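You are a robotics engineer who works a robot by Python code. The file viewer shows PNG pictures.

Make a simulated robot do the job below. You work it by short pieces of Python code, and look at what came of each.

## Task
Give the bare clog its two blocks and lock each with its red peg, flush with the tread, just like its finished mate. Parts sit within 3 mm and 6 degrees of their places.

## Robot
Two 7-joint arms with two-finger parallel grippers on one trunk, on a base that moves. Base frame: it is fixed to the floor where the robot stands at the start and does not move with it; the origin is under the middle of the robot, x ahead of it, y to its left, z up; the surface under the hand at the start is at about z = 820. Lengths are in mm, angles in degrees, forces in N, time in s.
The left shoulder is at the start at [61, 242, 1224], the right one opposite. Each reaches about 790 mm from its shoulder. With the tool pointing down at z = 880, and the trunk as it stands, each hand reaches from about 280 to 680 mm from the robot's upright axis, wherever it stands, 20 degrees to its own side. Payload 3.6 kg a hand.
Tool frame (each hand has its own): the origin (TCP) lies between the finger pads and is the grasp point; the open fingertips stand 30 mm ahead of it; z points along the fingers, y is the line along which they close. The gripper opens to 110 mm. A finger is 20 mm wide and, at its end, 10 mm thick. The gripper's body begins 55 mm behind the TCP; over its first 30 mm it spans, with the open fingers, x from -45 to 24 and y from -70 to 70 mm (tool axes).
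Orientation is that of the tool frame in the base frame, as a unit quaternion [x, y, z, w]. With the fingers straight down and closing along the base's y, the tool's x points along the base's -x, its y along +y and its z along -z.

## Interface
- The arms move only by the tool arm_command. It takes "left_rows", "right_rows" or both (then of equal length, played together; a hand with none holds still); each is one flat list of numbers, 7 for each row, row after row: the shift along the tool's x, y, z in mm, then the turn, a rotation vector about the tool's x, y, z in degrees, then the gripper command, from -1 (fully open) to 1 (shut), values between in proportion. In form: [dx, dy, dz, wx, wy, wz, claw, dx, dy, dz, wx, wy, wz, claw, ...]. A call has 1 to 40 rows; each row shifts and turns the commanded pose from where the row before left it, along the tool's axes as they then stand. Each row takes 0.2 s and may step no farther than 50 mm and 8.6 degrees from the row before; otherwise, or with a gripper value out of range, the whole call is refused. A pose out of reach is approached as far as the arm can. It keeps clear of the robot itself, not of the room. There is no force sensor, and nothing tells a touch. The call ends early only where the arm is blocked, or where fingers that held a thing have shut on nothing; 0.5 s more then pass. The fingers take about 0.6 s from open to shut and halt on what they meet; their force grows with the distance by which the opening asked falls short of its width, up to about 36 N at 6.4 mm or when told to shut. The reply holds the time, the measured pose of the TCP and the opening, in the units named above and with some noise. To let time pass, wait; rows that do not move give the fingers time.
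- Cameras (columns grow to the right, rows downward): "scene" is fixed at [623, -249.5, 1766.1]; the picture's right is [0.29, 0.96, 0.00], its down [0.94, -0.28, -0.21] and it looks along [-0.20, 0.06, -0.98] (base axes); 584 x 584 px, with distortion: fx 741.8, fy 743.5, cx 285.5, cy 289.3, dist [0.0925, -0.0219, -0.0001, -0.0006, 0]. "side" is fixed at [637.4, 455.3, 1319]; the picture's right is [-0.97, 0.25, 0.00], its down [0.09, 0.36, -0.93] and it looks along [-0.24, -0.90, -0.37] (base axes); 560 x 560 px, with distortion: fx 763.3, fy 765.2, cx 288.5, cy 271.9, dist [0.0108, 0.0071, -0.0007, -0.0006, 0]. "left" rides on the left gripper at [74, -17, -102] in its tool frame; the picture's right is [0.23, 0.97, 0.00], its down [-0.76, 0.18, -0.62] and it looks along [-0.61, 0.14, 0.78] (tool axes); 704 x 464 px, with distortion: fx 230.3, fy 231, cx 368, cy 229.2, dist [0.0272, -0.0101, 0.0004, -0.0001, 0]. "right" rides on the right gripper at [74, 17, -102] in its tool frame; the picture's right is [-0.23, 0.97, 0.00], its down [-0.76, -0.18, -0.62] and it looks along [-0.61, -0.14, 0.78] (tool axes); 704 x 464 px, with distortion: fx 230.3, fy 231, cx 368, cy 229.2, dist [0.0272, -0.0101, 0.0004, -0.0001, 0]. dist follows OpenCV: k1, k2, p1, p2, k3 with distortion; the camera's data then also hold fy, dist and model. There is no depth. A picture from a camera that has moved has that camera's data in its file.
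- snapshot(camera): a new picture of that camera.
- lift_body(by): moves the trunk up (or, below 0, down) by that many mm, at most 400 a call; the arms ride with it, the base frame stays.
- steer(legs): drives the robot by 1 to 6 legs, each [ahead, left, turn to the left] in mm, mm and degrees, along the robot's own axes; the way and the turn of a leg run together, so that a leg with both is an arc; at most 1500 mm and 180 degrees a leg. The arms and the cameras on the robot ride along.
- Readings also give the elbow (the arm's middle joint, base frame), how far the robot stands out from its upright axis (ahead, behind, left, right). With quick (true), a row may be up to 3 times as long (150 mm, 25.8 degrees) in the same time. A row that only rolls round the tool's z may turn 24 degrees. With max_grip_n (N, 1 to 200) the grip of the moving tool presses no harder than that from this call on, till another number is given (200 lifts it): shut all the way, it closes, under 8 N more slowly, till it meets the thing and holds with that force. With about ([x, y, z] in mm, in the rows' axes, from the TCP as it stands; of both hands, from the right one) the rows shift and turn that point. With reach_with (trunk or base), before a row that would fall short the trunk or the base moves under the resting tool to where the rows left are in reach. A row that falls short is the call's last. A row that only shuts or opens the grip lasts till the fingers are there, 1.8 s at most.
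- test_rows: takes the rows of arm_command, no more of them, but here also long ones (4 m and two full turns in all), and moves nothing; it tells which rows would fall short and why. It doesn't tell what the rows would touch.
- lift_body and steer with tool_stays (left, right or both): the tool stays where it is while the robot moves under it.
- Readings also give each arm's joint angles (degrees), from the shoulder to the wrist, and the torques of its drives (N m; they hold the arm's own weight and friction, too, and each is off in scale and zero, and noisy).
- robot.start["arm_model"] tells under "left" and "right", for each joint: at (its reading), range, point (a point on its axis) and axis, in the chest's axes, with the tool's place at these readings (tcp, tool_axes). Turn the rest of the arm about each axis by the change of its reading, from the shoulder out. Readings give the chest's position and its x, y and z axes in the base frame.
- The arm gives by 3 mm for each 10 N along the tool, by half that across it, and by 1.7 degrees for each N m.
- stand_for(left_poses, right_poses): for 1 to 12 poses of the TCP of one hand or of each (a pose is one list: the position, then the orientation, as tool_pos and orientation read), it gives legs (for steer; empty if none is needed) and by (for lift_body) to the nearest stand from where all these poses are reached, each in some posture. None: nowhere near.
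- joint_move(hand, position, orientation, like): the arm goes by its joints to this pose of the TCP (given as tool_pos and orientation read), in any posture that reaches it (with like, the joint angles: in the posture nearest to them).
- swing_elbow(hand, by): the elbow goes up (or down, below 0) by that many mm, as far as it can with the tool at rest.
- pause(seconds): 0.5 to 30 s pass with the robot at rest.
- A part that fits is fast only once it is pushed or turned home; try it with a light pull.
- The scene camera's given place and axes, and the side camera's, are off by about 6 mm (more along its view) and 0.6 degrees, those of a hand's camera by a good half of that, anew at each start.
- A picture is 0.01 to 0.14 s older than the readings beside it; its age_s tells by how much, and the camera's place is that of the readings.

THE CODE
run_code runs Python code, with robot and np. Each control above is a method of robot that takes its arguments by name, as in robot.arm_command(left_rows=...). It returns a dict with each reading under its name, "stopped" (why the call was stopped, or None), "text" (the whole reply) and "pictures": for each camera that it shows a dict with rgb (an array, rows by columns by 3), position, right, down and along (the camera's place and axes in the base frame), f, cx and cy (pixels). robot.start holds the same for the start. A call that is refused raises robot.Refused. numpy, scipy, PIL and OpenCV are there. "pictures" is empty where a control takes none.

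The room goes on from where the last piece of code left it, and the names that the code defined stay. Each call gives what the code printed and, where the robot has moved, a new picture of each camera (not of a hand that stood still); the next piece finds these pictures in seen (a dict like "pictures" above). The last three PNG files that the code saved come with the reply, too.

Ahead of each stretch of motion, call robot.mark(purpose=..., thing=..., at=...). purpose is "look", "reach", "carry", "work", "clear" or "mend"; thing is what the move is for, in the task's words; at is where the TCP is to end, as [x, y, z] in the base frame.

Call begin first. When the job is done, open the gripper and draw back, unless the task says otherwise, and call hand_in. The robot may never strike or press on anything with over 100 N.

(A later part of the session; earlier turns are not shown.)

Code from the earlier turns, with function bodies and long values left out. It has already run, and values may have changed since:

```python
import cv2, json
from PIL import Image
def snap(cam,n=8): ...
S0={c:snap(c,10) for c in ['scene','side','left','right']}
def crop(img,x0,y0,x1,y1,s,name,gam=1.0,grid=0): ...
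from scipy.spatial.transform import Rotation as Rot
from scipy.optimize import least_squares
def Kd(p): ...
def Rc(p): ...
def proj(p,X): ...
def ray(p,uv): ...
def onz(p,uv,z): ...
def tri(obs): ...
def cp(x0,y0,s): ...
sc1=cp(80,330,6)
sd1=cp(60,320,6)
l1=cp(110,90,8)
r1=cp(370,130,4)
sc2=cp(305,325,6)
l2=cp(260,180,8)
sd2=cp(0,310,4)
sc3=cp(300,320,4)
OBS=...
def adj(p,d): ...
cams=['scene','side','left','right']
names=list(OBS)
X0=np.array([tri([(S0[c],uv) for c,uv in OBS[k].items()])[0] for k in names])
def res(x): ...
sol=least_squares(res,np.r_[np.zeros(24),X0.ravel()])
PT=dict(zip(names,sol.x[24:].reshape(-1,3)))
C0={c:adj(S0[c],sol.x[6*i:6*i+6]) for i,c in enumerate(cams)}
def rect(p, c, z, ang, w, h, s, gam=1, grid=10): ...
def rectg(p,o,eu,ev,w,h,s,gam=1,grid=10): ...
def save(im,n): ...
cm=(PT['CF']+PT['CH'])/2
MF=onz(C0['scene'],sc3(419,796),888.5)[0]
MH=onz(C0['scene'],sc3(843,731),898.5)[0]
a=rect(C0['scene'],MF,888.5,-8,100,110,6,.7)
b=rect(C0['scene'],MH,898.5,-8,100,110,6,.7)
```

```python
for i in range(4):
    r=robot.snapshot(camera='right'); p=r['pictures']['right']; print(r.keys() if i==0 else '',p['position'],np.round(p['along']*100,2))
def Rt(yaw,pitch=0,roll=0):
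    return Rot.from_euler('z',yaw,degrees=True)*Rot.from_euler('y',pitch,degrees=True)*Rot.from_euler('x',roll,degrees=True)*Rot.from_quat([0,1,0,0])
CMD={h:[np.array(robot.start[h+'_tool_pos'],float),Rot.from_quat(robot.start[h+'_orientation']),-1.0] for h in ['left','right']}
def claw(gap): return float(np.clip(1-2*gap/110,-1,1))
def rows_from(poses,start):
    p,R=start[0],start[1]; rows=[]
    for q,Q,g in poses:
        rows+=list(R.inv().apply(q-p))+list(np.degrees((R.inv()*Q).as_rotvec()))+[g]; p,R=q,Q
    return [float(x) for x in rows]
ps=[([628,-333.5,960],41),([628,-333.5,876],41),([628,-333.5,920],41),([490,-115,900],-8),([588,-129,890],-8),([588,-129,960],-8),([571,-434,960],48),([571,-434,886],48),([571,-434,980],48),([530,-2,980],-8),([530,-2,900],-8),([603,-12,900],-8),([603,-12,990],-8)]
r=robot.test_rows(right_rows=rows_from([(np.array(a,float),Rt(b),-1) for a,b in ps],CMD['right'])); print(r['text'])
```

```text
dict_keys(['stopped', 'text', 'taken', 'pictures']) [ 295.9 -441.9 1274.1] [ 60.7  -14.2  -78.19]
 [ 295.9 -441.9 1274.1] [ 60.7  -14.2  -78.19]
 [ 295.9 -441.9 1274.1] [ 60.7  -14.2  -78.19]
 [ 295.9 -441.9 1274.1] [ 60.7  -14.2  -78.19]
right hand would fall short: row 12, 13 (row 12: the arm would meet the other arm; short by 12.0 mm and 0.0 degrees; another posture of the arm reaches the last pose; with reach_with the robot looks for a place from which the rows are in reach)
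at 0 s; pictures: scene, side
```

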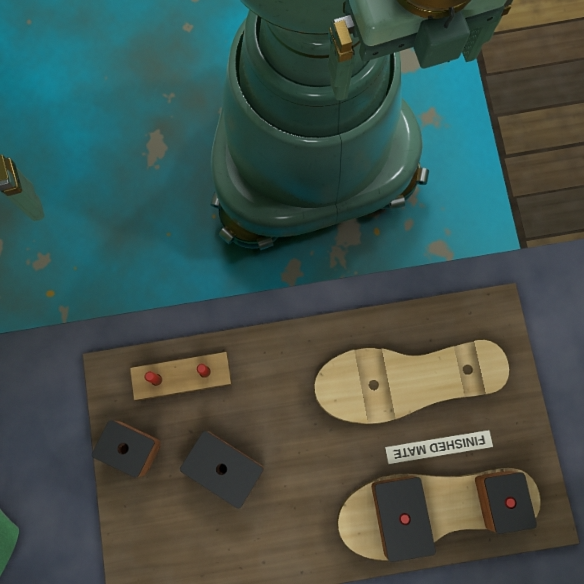

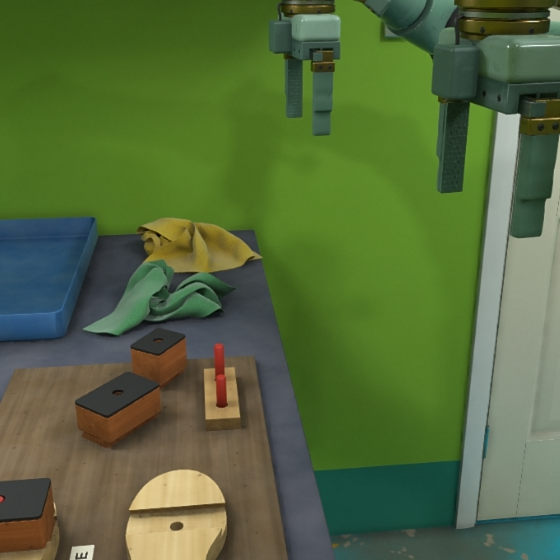

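```python
from scipy.spatial.transform import Slerp
def ex(a): return np.array([np.cos(np.radians(a)),np.sin(np.radians(a)),0])
def ey(a): return np.array([-np.sin(np.radians(a)),np.cos(np.radians(a)),0])
EZ=np.array([0,0,1.])
def dense(start,wps,blend=25):
    # wps: list of (pos,Rot,claw); corners rounded
    Ps=[np.array(start[0],float)]+[np.array(w[0],float) for w in wps]; Rs=[start[1]]+[w[1] for w in wps]; G=[start[2]]+[w[2] for w in wps]
    L=[max(np.linalg.norm(Ps[i+1]-Ps[i]),np.degrees((Rs[i].inv()*Rs[i+1]).magnitude())*5.5,1e-3) for i in range(len(wps))]
    s=np.r_[0,np.cumsum(L)]; Ps=np.array(Ps); sl=Slerp(s,Rot.concatenate(Rs))
    lin=lambda t: np.array([np.interp(t,s,Ps[:,k]) for k in range(3)])
    def f(t):
        t=min(max(t,0),s[-1]); p=lin(t)
        for i in range(1,len(s)-1):
            b=min(blend,L[i-1]/2,L[i]/2)
            if b>0 and abs(t-s[i])<b:
                u=(t-s[i]+b)/(2*b); p=(1-u)**2*lin(s[i]-b)+2*u*(1-u)*Ps[i]+u*u*lin(s[i]+b)
        return p,sl(t),float(np.interp(t,s,G))
    return f,s[-1]
def prof(n):
    w=np.ones(n)
    if n>=6: w[0]=.4;w[1]=.8;w[-1]=.3;w[-2]=.7
    elif n>=3: w[0]=.7;w[-1]=.6
    return np.cumsum(w)/w.sum()
LOG=[]
def plan(right=None,left=None,step=40,blend=25,nmin=1):
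    D={h:dense(CMD[h],w,blend) for h,w in (('right',right),('left',left)) if w}
    Lm=max(d[1] for d in D.values()); n=nmin
    while np.max(np.diff(np.r_[0,prof(n)]))*Lm>step+1e-6: n+=1
    return {h:[f(u*L) for u in prof(n)] for h,(f,L) in D.items()}
def go(right=None,left=None,step=40,blend=25,nmin=1,test=False,**kw):
    PS=plan(right,left,step,blend,nmin)
    args={h+'_rows':rows_from(PS[h],CMD[h]) for h in PS}
    if test:
        print(len(list(PS.values())[0]),robot.test_rows(**args)['text']); return
    r=robot.arm_command(**args,**kw)
    for h in PS: CMD[h]=list(PS[h][-1])
    report(r,PS.keys()); return r
def report(r,hs=['right']):
    global last
    last=r; LOG.append(({h:list(CMD[h]) for h in CMD},{k:v for k,v in r.items() if k!='pictures'}))
    for h in hs:
        p=np.array(r[h+'_tool_pos']); R=Rot.from_quat(r[h+'_orientation'])
        print(h,'t',r['t'],'stopped',r['stopped'],'pos',p,'err',p-CMD[h][0],'rot err',np.degrees((R*CMD[h][1].inv()).as_rotvec()),'gap',r[h+'_finger_gap'])
        print('  q',r[h+'_joint angles'],'tau',r[h+'_joint torques'],'chest',r['chest position'])
PI=-20
ps=[([600,-357,960],41),([622,-339,876],41),([622,-339,920],41),([480,-114,900],-8),([580,-128,890],-8),([580,-128,960],-8),([566,-440,960],48),([566,-440,886],48),([566,-440,980],48),([500,-200,980],0),([520,-1,900],-8),([595,-11,900],-8),([595,-11,990],-8),([510,-323,960],-8),([510,-323,900],-8)]
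rr=rows_from([(np.array(a,float),Rt(b,PI),-1) for a,b in ps],CMD['right'])
lr=rows_from([(np.array([390,200,1120.]),Rt(-40),-1) for a,b in ps],CMD['left'])
r=robot.test_rows(right_rows=rr,left_rows=lr); print(r['text'])
```

```text
left hand would fall short: row 1, 2, 3, 4, 5, 6, 7, 8, 9, 10, 11, 12, 13, 14, 15 (row 1: joint 7 at its end (1 is at the shoulder); short by 28.0 mm and 4.0 degrees; another posture of the arm reaches the last pose; with reach_with the robot looks for a place from which the rows are in reach)
at 0 s; pictures: scene, side
```

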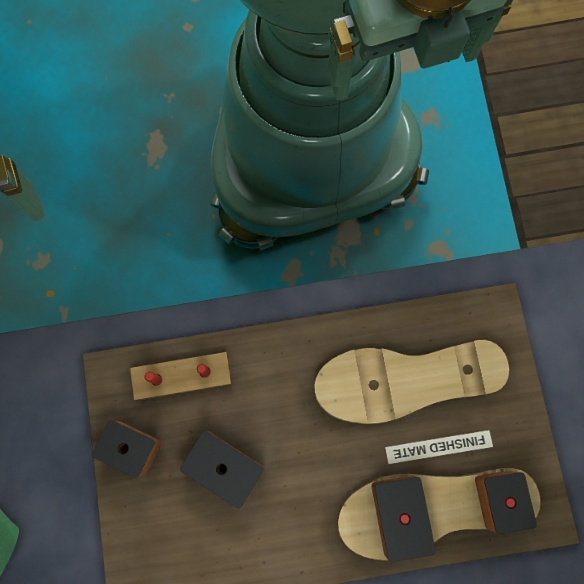

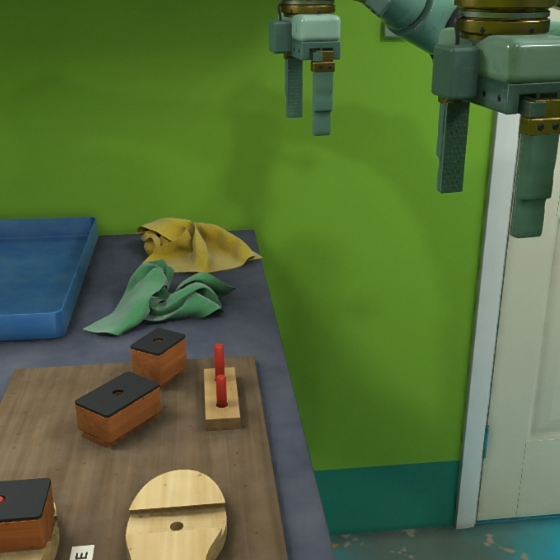

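```python
lr=rows_from([(np.array([390,170,1140.]),Rt(-8),-1) for a,b in ps],CMD['left'])
r=robot.test_rows(right_rows=rr,left_rows=lr); print(r['text'])
if 'fall short' not in r['text'] or 'no row' in r['text'].lower():
    robot.mark(purpose='reach',thing='front block',at=[622,-339,877])
    r=go(right=[([560,-368,1005],Rt(31,-15),claw(92))],left=[([390,170,1140.],Rt(-8),-1)],step=45)
    S1={c:snap(c,8) for c in cams}; S1['log']=LOG[-1]
```

```text
every row is in reach
right t 2.2 stopped None pos [ 560.9 -367.8 1005.5] err [0.9 0.2 0.5] rot err [-0.22  0.04 -0.15] gap 92.3
  q [68.6, 54.7, -54.2, 85.2, 107.1, -103.5, 25.5] tau [10.66, 6.37, 5.97, 1.74, -0.12, 0.18, -0.04] chest [42.5, -0.2, 1226.0]
left t 2.2 stopped None pos [ 389.8  171.8 1140.7] err [-0.2  1.8  0.7] rot err [-0.01 -0.11  0.09] gap 109.9
  q [128.2, 43.5, -106.1, 119.8, -99.1, 102.0, -147.6] tau [12.15, -1.2, 6.63, -2.73, -0.07, -0.18, -0.06] chest [42.5, -0.2, 1226.0]
at 2 s; pictures: scene, right, left, side
```

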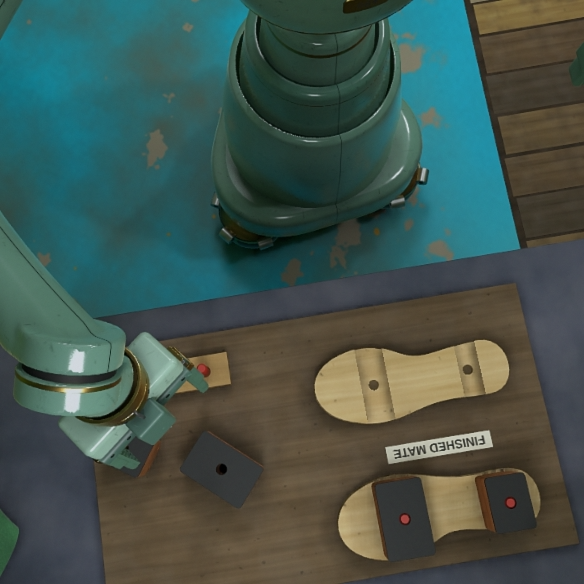

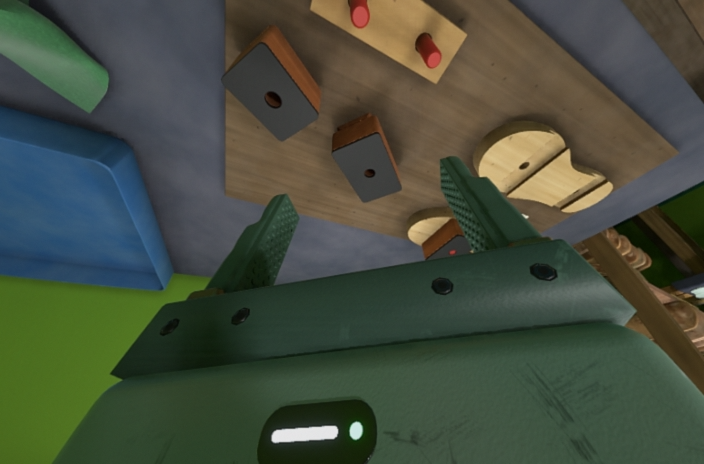

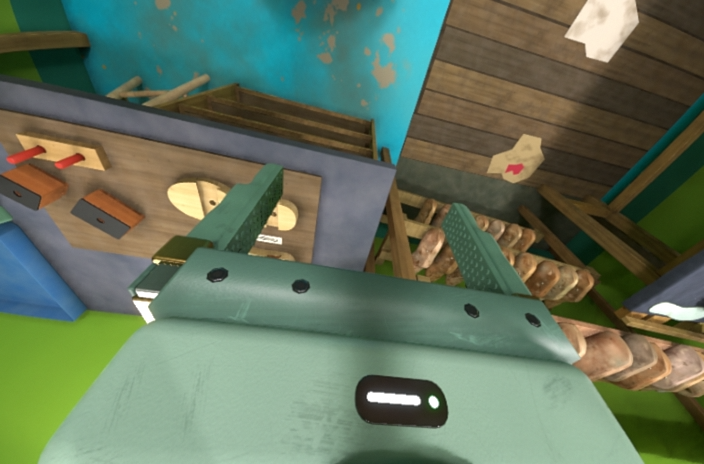

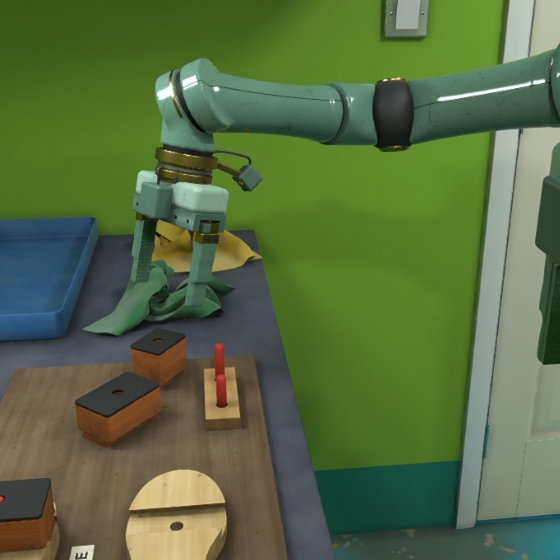

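```python
crop(S1['right']['rgbf'],215,15,415,210,6,'a.png',0.7,10)
crop(S1['right']['rgbf'],300,0,480,100,7,'b.png',0.8,10)
crop(S1['right']['rgbf'],465,110,685,225,6,'c.png',1,10)
for S in (S0,S1):
    rd=robot.start if S is S0 else S['log'][1]
    for h in ['right','left']:
        R=Rot.from_quat(rd[h+'_orientation']); print(h,R.inv().apply(S[h]['position']-rd[h+'_tool_pos']),(R.inv().as_matrix()@Rc(S[h])).T.ravel()*100)
```

```text
right [  74.86   17.75 -102.24] [-22.77  97.37  -0.03 -76.16 -17.83 -62.3  -60.67 -14.16  78.22]
left [  74.1  -17.7 -104. ] [ 22.68  97.39  -0.06 -76.14  17.7  -62.37 -60.73  14.19  78.17]
right [  75.43   18.91 -102.21] [-22.76  97.38  -0.19 -76.09 -17.91 -62.36 -60.76 -14.05  78.17]
left [  75.56  -18.59 -101.15] [ 22.61  97.41  -0.01 -76.07  17.65 -62.47 -60.85  14.13  78.09]
at 2 s; pictures: a.png, b.png, c.png
```

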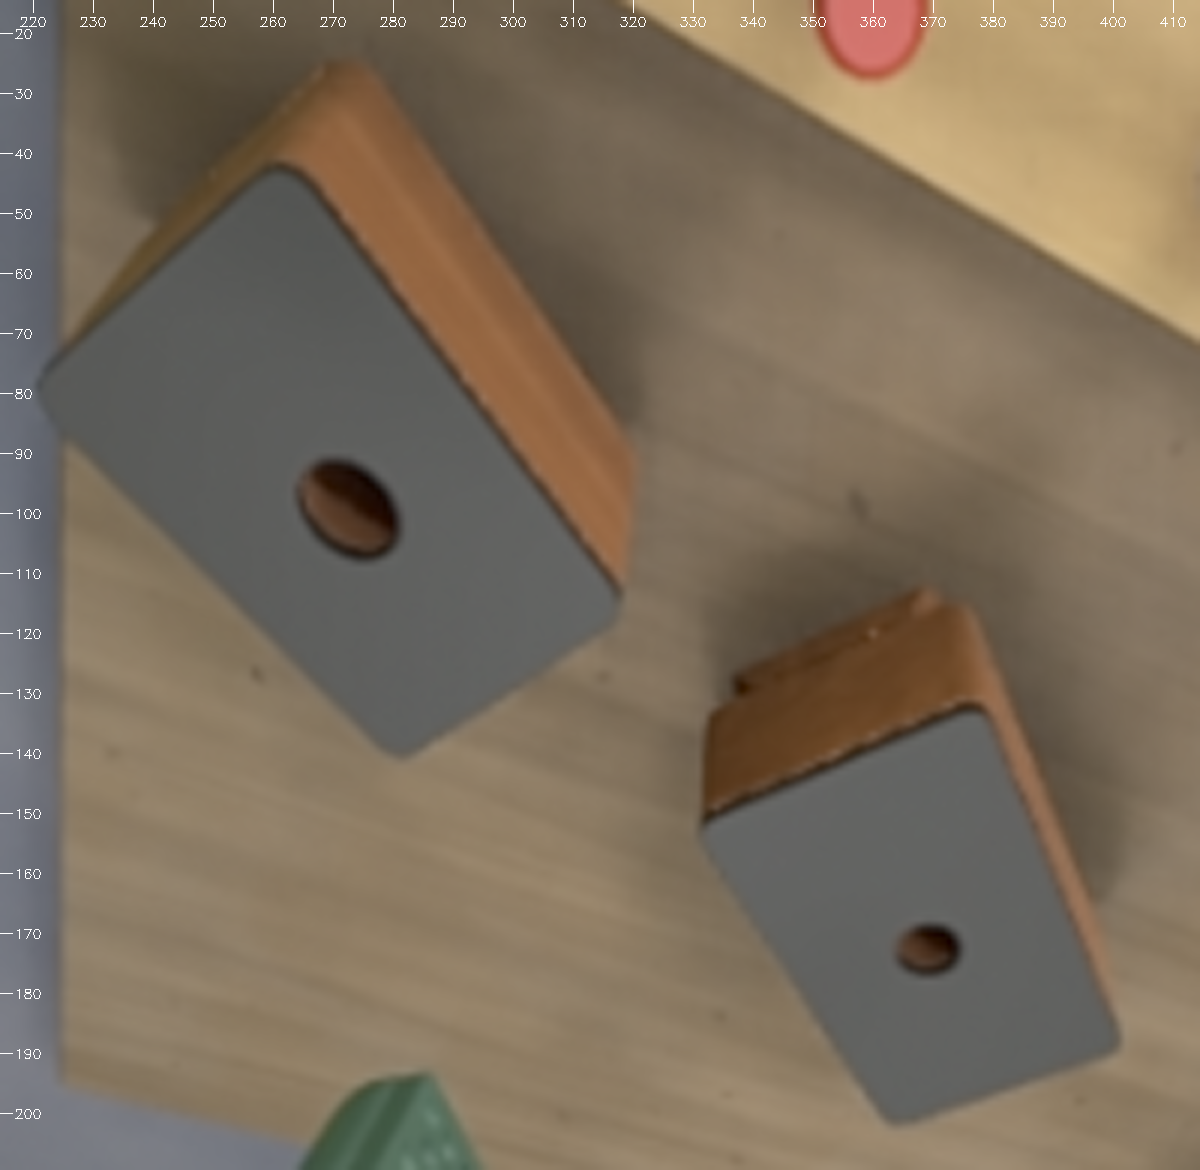

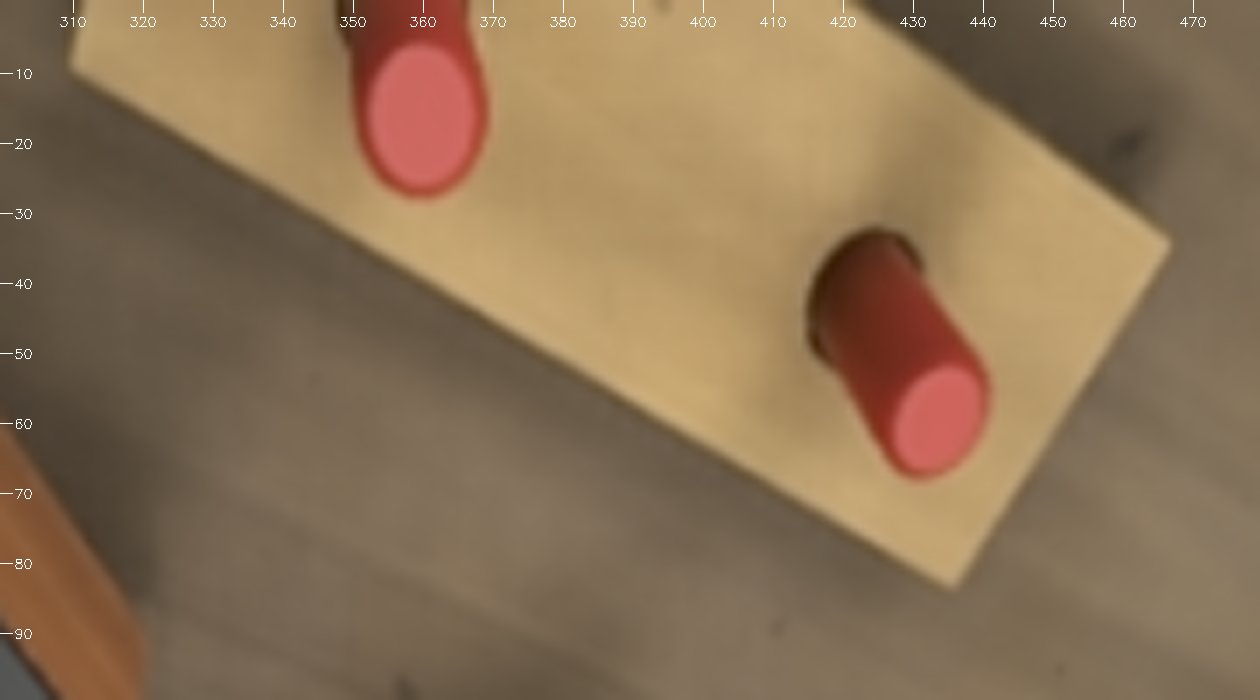

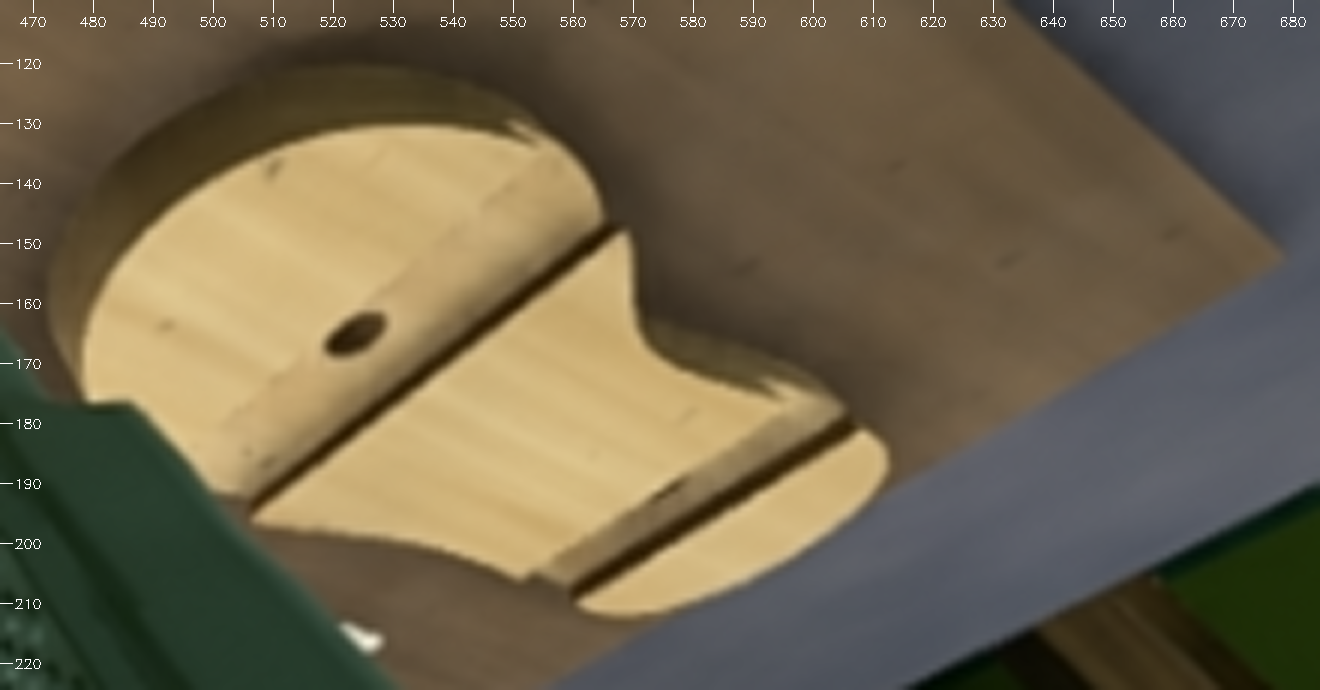

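```python
from scipy.ndimage import map_coordinates, gaussian_filter
from scipy.sparse import lil_matrix
# ---- parameters: name -> [value, prior mean, prior sigma]
PAR={}
def par(n,v,s):
    v=np.atleast_1d(np.array(v,float)); PAR[n]=[v.copy(),v.copy(),np.ones(len(v))*np.array(s,float)]
def val(): return {k:v[0] for k,v in PAR.items()}
par('scene',np.zeros(6),[4,4,6,.4,.4,.4]); par('side',np.zeros(6),[4,6,4,.4,.4,.4])
PAR['scene'][0]=sol.x[:6].copy(); PAR['side'][0]=sol.x[6:12].copy()
par('m_right',np.zeros(6),[2.2]*3+[.25]*3); par('m_left',np.zeros(6),[2.2]*3+[.25]*3)
VIEWS={}
def addview(n,p,kind):
    VIEWS[n]=dict(p=p,kind=kind,img=gaussian_filter(p['rgbf'],(.5,.5,0)),pts={},edges=[],meas=[])
    if kind in('left','right'): par('v_'+n,np.zeros(6),[.5]*3+[.08]*3)
def camof(n,v=None):
    v=v or val(); V=VIEWS[n]; p=V['p']
    if V['kind'] in('scene','side'): return adj(p,v[V['kind']])
    m=v['m_'+V['kind']]; R=Rc(p)
    return adj(p,np.r_[R@m[:3],R@m[3:]]+v['v_'+n])
for c in cams: addview(c+'0',S0[c],c)
addview('right1',S1['right'],'right'); addview('left1',S1['left'],'left')
for k,o in OBS.items():
    par('p_'+k,PT[k],100)
    for c,uv in o.items(): VIEWS[c+'0']['pts'][k]=uv
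a=cp(215,15,6);b=cp(300,0,7);c=cp(465,110,6)
VIEWS['right1']['pts']=dict(Hh=a(349,510),Fh=a(929,949),P1=b(422,116),P2=b(938,417),B=b(1173,243),C=b(955,592),D=b(68,68),CF=c(356,334),gF3=c(628,229),gF4=c(247,522),gH3=c(860,428),gH4=c(573,603),gF1=c(541,148))
def pose3(q,loc): # q: x,y,z,yaw
    return q[:3]+loc[:,0:1]*ex(q[3])+loc[:,1:2]*ey(q[3])+loc[:,2:3]*EZ
def seg(a,b,n): 
    t=np.linspace(0,1,n)[:,None]; return np.array(a,float)*(1-t)+np.array(b,float)*t
def circ(c,r,n=20):
    t=np.linspace(0,2*np.pi,n,endpoint=False); return np.array(c,float)+np.c_[r*np.cos(t),r*np.sin(t),0*t]
def rectside(L,W,i,m,n=12,z=0):
    l,w=L/2,W/2
    return [seg([-l,-w+m,z],[-l,w-m,z],n),seg([-l+m,w,z],[l-m,w,z],n),seg([l,-w+m,z],[l,w-m,z],n),seg([-l+m,-w,z],[l-m,-w,z],n)][i]
EDG={}
def addrect(n,q,dn,m=6,hole=None):
    par(n,q,[30,30,30,10])
    for i in range(4): EDG[n+str(i)]=(lambda v,i=i: pose3(v[n],rectside(v[dn][0],v[dn][1],i,m)))
    if hole: EDG[n+'h']=lambda v: pose3(v[n],circ([0,0,0],v[hole][0]))
par('dF',[84,54],3);par('dH',[60,46],3);par('dK',[120,40],3);par('rh',6.5,1);par('rc',6.3,1);par('rp',4.8,1)
addrect('F',[*PT['Fh'],41],'dF',hole='rh'); addrect('H',[*PT['Hh'],48],'dH',hole='rh')
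addrect('MF',[*MF,-8],'dF',hole='rh'); addrect('MH',[*MH,-8],'dH',hole='rh')
addrect('K',[*(PT['A']+PT['B']+PT['C']+PT['D'])/4,-7.8],'dK',m=3)
par('C',[588,-128.8,852,-7.8],[30,30,30,10]); par('dC',[118,33.6,25.6,9],3)
def clogedges(n):
    for s,sn in((-1,'a'),(1,'b')):
        EDG[n+'F'+sn]=lambda v,s=s: pose3(v[n],seg([-38,s*v['dC'][1]/2,0],[40,s*v['dC'][1]/2,0],24))
        EDG[n+'H'+sn]=lambda v,s=s: pose3(v[n],seg([-27,v['dC'][0]+s*v['dC'][2]/2,0],[29,v['dC'][0]+s*v['dC'][2]/2,0],18))
    EDG[n+'Fh']=lambda v: pose3(v[n],circ([0,0,-v['dC'][3]],v['rc'][0]))
    EDG[n+'Hh']=lambda v: pose3(v[n],circ([0,v['dC'][0],-v['dC'][3]],v['rc'][0]))
clogedges('C')
def measure(n,rng=2.0,thr=4):
    V=VIEWS[n]; v=val(); cam=camof(n,v); V['meas']=[]; H,W=V['img'].shape[:2]
    for e in V['edges']:
        sel=None
        if not isinstance(e,str): e,sel=e
        uv=proj(cam,EDG[e](v))
        t=(np.roll(uv,-1,0)-np.roll(uv,1,0)) if e.endswith('h') else np.gradient(uv,axis=0)
        t/=np.linalg.norm(t,axis=1)[:,None]; nn=np.c_[-t[:,1],t[:,0]]
        s=np.arange(-rng,rng+.01,.1); I=[];Q=[]
        for i in (range(len(uv)) if sel is None else sel):
            if not(3<uv[i,0]<W-4 and 3<uv[i,1]<H-4): continue
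            def samp(o):
                q=uv[i]+(s[:,None]+o)*nn[i]
                return np.stack([map_coordinates(V['img'][...,c],[q[:,1],q[:,0]],order=1) for c in range(3)],1)
            g=np.linalg.norm(samp(.75)-samp(-.75),axis=1); j=g.argmax()
            if g[j]<thr or j in(0,len(s)-1): continue
            a=j;b=j
            while a>0 and g[a-1]>.8*g[j]: a-=1
            while b<len(s)-1 and g[b+1]>.8*g[j]: b+=1
            w=g[a:b+1]-.8*g[j]; I.append(i); Q.append(uv[i]+nn[i]*(w@s[a:b+1])/w.sum())
        if I: V['meas'].append((e,np.array(I),np.array(Q),nn[I]))
def vres(n,v):
    V=VIEWS[n]; cam=camof(n,v); r=[]
    if V['pts']:
        X=np.array([v['p_'+k] for k in V['pts']]); r.append(((proj(cam,X)-np.array(list(V['pts'].values())))/.3).ravel())
    if V['meas']:
        X=np.vstack([EDG[e](v)[I] for e,I,Q,N in V['meas']]); Q=np.vstack([m[2] for m in V['meas']]); N=np.vstack([m[3] for m in V['meas']])
        r.append(((proj(cam,X)-Q)*N).sum(1)/.5)
    if not r: return np.zeros(0)
    r=np.concatenate(r); return np.sign(r)*np.sqrt(np.log1p(r*r))
EXTRA=[]
def solve(free=None,views=None,it=5,show=True):
    free=free or list(PAR); views=views or list(VIEWS)
    class Tr(dict):
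        def __getitem__(s,k): s.used.add(k); return dict.__getitem__(s,k)
    fs=[(lambda v,n=n: vres(n,v)) for n in views]+EXTRA
    for _ in range(it):
        v={k:x.copy() for k,x in val().items()}; R=[];U=[]
        for f in fs:
            t=Tr(v); t.used=set(); R.append(f(t)); U.append(t.used)
        off=np.r_[0,np.cumsum([len(x) for x in R])]; idx=[(k,i) for k in free for i in range(len(v[k]))]
        J=np.zeros((off[-1],len(idx)))
        for c,(k,i) in enumerate(idx):
            v[k][i]+=1e-3
            for j,f in enumerate(fs):
                if k in U[j]: J[off[j]:off[j+1],c]=(f(v)-R[j])/1e-3
            v[k][i]-=1e-3
        sg=np.array([PAR[k][2][i] for k,i in idx]); pr=np.array([v[k][i]-PAR[k][1][i] for k,i in idx])
        r=np.concatenate(R)
        # IRLS form
        nv=off[len(views)]; raw=np.sign(r[:nv])*np.sqrt(np.expm1(r[:nv]**2)); d=np.where(abs(raw)>1e-4,raw/(1+raw**2)/np.where(r[:nv]==0,1,r[:nv]),1); w=1/np.sqrt(1+raw**2)
        J[:nv]*=(w/d)[:,None]; r[:nv]=raw*w
        A=J.T@J+np.diag(1/sg**2); dx=-np.linalg.solve(A,J.T@r+pr/sg**2)
        for c,(k,i) in enumerate(idx): PAR[k][0][i]+=dx[c]
    global SD
    sd=np.sqrt(np.diag(np.linalg.inv(A))); SD={k:np.array([sd[c] for c,(kk,i) in enumerate(idx) if kk==k]) for k in free}
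    if show: print({n:(len(x),round(float(np.sqrt(np.mean(x**2))),2)) for n,x in zip(views,R) if len(x)})
def pp(*ks):
    for k in ks: print(k,PAR[k][0],'+-',SD.get(k))
def overlay(n,x0,y0,x1,y1,s,name,gam=.8,extra=[]):
    V=VIEWS[n]; im=crop(V['p']['rgbf'],x0,y0,x1,y1,s,None,gam,20); v=val(); cam=camof(n)
    for e in list(V['edges'])+list(extra):
        sel=slice(None)
        if isinstance(e,tuple): e,sel=e[0],list(e[1])
        X=EDG[e](v)[sel] if isinstance(e,str) else e
        for u in proj(cam,X): cv2.circle(im,(int((u[0]-x0+.5)*s),int((u[1]-y0+.5)*s)),1,(0,255,255),-1)
    if name: save(im,name)
    return im
solve(it=12); pp('scene','side','m_right','m_left','p_Fh','p_Hh','p_CF','p_CH','p_P1','p_P2','p_bc')
v=val()
PAR['F'][0][:3]=v['p_Fh'];PAR['H'][0][:3]=v['p_Hh'];PAR['K'][0][:3]=sum(v['p_'+k] for k in 'ABCD')/4;PAR['C'][0][:3]=v['p_CF']+[0,0,9]
dz=v['p_CF'][2]-843
PAR['MF'][0][:3]=onz(camof('scene0'),sc3(419,796),888.5+dz)[0]; PAR['MH'][0][:3]=onz(camof('scene0'),sc3(843,731),898.5+dz)[0]
al=lambda n,s='0123h':[n+c for c in s]
CL=['CFa','CFb','CHa','CHb','CFh','CHh']
VIEWS['scene0']['edges']=al('F')+al('H')+al('MF')+al('MH')+al('K','0123')+CL
VIEWS['side0']['edges']=al('F','03h')+al('H','03h')+al('K','012')+['CFa','CFh','MF3']
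VIEWS['right0']['edges']=al('F','23')+al('H','23')+['K3','CFb','CHb','CFh']
VIEWS['left0']['edges']=al('H','03')+al('K','013')+CL
VIEWS['right1']['edges']=al('F','23h')+al('H','23h')+al('K','12')+['CFb','CHb','CFh']
VIEWS['left1']['edges']=al('K','013')+al('F','03')+['CFa']
for rng in(2.5,1.5):
    for n in VIEWS: measure(n,rng)
    solve(it=5)
pp('scene','side','m_right','m_left','F','H','MF','MH','K','C','dF','dH','dK','dC','rh','rc','p_P1','p_P2','p_bc','v_right0','v_right1')
overlay('right1',200,0,640,270,3,'a.png',extra=al('F')+al('H')+al('MF')+CL); overlay('side0',0,320,280,560,4,'b.png',extra=al('F')+al('H')+al('MF')+CL); overlay('left1',0,110,330,270,4,'c.png',extra=al('F')+al('H')+CL)
```

```text
{'scene0': (34, 0.45), 'side0': (24, 0.4), 'left0': (30, 0.58), 'right0': (24, 0.46), 'right1': (26, 0.34)}
scene [ 3.07 -2.7   2.07 -0.13 -0.24 -0.62] +- [2.91 2.76 2.54 0.18 0.19 0.15]
side [-3.92  0.19  4.93 -0.13 -0.04 -0.17] +- [2.51 3.25 2.81 0.18 0.22 0.14]
m_right [ 2.23  1.18  4.04 -0.13 -0.05  0.25] +- [1.65 1.63 1.51 0.15 0.15 0.14]
m_left [ 0.72 -2.15 -2.88  0.37  0.07 -0.16] +- [1.62 1.7  1.51 0.18 0.17 0.15]
p_Fh [ 627.85 -332.33  875.54] +- [1.73 1.66 2.22]
p_Hh [ 571.29 -432.97  885.66] +- [1.72 1.81 2.27]
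p_CF [ 587.54 -127.52  843.7 ] +- [1.6  1.57 2.27]
p_CH [603.46 -10.7  844.3 ] +- [1.68 1.75 2.52]
p_P1 [ 501.65 -381.45  894.9 ] +- [1.55 1.65 2.21]
p_P2 [ 509.75 -322.17  884.71] +- [1.51 1.57 2.18]
p_bc [ 440.83 -463.43  830.29] +- [1.67 1.92 2.55]
{'scene0': (422, 0.74), 'side0': (164, 0.64), 'left0': (197, 0.51), 'right0': (140, 0.44), 'right1': (187, 0.46), 'left1': (71, 0.62)}
{'scene0': (393, 0.56), 'side0': (153, 0.38), 'left0': (195, 0.46), 'right0': (138, 0.41), 'right1': (183, 0.41), 'left1': (64, 0.32)}
scene [ 8.79 -8.25  1.8   0.37  0.05 -0.56] +- [2.63 2.45 2.12 0.15 0.17 0.13]
side [-4.67  3.13  7.5   0.13 -0.03 -0.01] +- [2.15 2.18 2.31 0.13 0.14 0.13]
m_right [ 2.93  0.54  6.23 -0.11  0.15  0.29] +- [1.47 1.52 1.36 0.12 0.12 0.12]
m_left [ 0.81 -1.52 -3.08  0.34  0.33 -0.18] +- [1.44 1.6  1.37 0.15 0.12 0.12]
F [ 629.23 -329.4   873.29   40.81] +- [1.44 1.51 1.85 0.25]
H [ 572.9  -430.86  882.99   48.03] +- [1.46 1.62 1.88 0.31]
MF [ 742.53 -146.42  885.65   -7.85] +- [1.55 1.49 1.82 0.37]
MH [757.63 -30.63 902.57  -7.92] +- [1.67 1.8  4.44 0.4 ]
K [ 508.67 -350.89  845.01   -8.2 ] +- [1.37 1.51 1.91 0.44]
C [ 588.46 -124.27  850.68   -7.81] +- [1.34 1.36 1.83 0.16]
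dF [84.49 55.5 ] +- [0.31 0.28]
dH [60.39 46.36] +- [0.27 0.25]
dK [119.79  43.2 ] +- [0.5  0.41]
dC [118.44  34.19  26.08   8.72] +- [0.36 0.19 0.21 0.17]
rh [6.24] +- [0.06]
rc [6.02] +- [0.07]
p_P1 [ 502.81 -379.4   892.39] +- [1.36 1.51 1.85]
p_P2 [ 510.77 -319.94  882.49] +- [1.32 1.44 1.83]
p_bc [ 441.88 -461.21  827.51] +- [1.48 1.71 2.08]
v_right0 [ 0.08 -0.04 -0.11  0.    0.   -0.02] +- [0.47 0.46 0.46 0.07 0.07 0.06]
v_right1 [ 0.1   0.22 -0.08  0.03 -0.01  0.01] +- [0.47 0.45 0.46 0.06 0.07 0.06]
at 2 s; pictures: a.png, b.png, c.png
```

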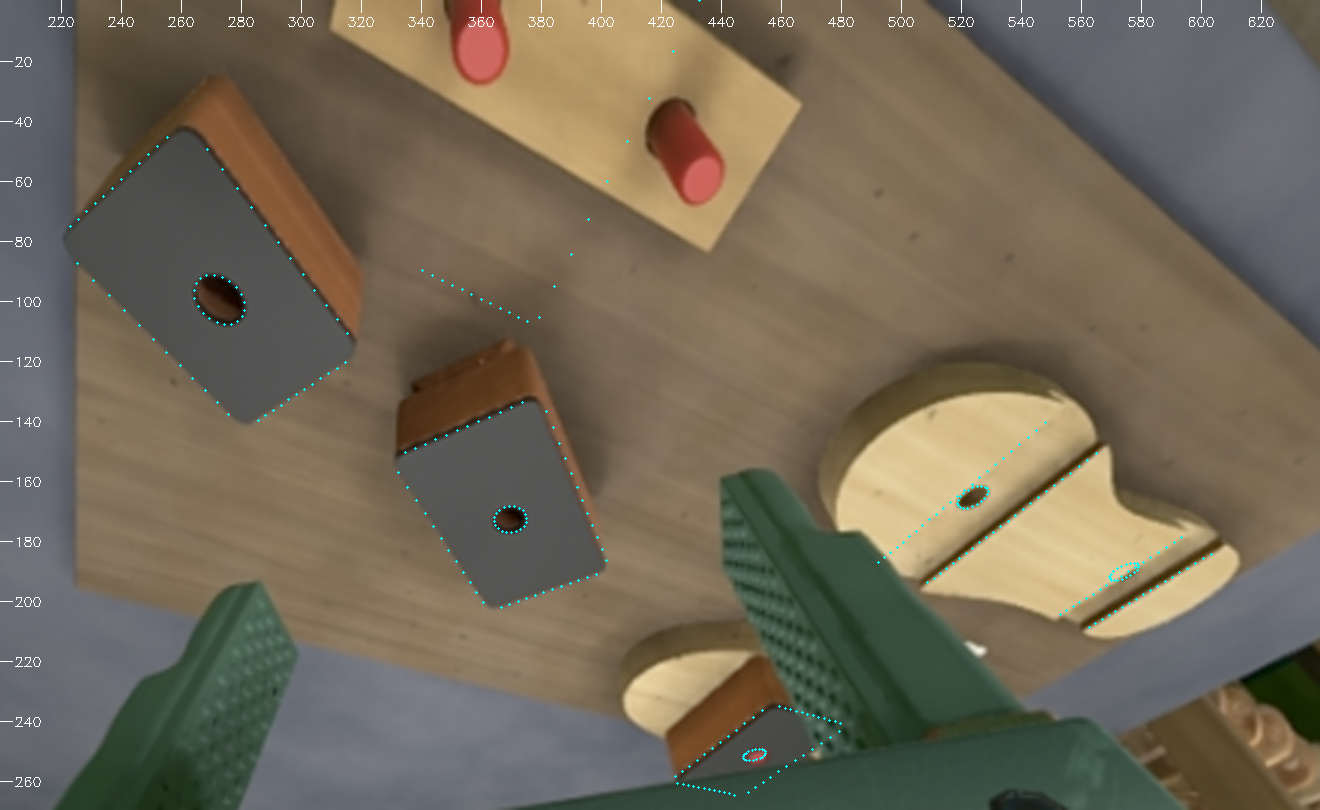

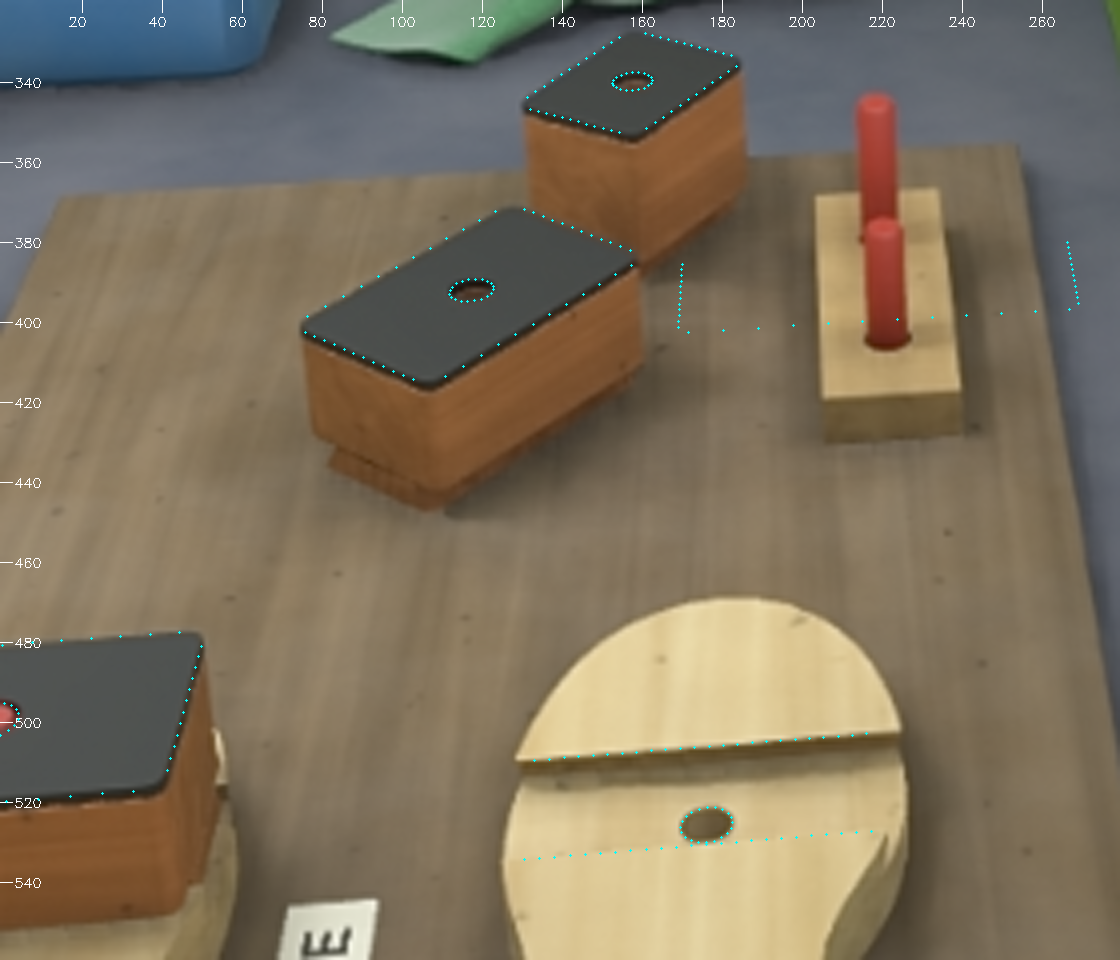

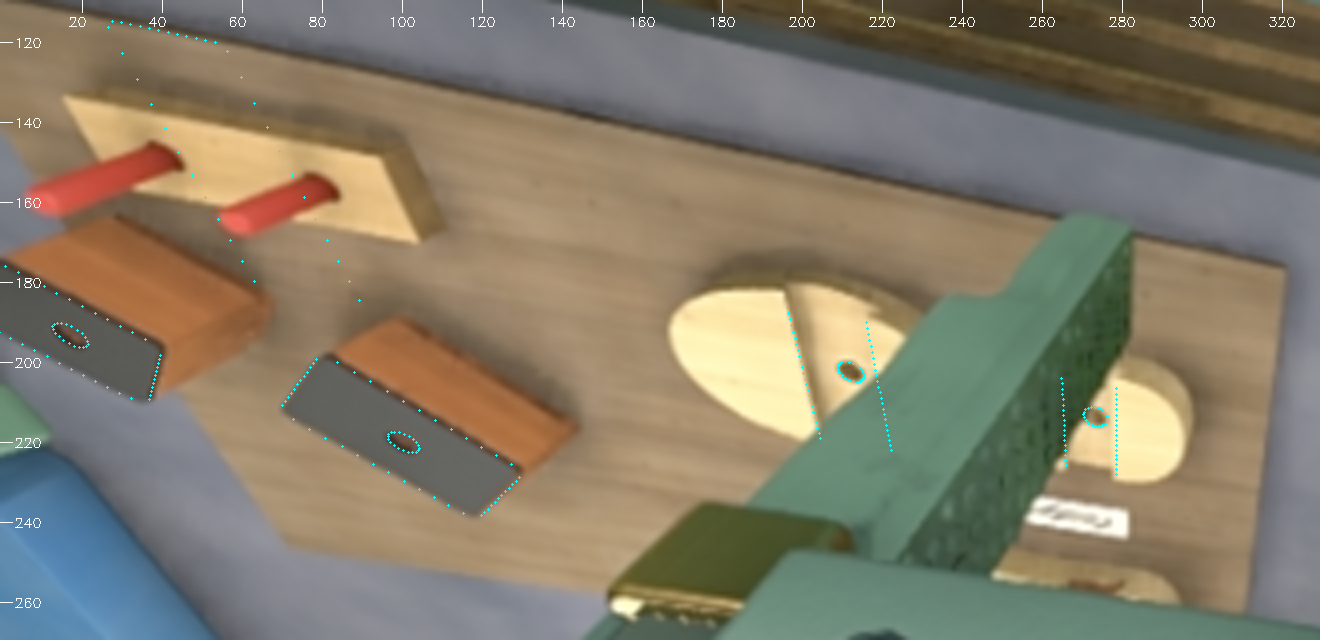

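```python
a=crop(S1['right']['rgbf'],250,180,320,250,8,None,.7,10); b=crop(S1['right']['rgbf'],425,145,495,215,8,None,.6,10)
c=crop(S0['right']['rgbf'],235,185,305,255,8,None,.7,10); d=crop(S0['right']['rgbf'],440,140,510,210,8,None,.6,10)
save(np.vstack([np.hstack([a,b]),np.hstack([c,d])]),'a.png')
a=crop(S1['side']['rgbf'],120,200,230,310,6,None,.7,10); b=crop(S0['side']['rgbf'],255,35,365,145,6,None,.7,10)
save(np.hstack([a,b]),'b.png')
crop(S1['scene']['rgbf'],90,330,230,480,7,'c.png',.7,10)
```

```text
at 2 s; pictures: a.png, b.png, c.png
```

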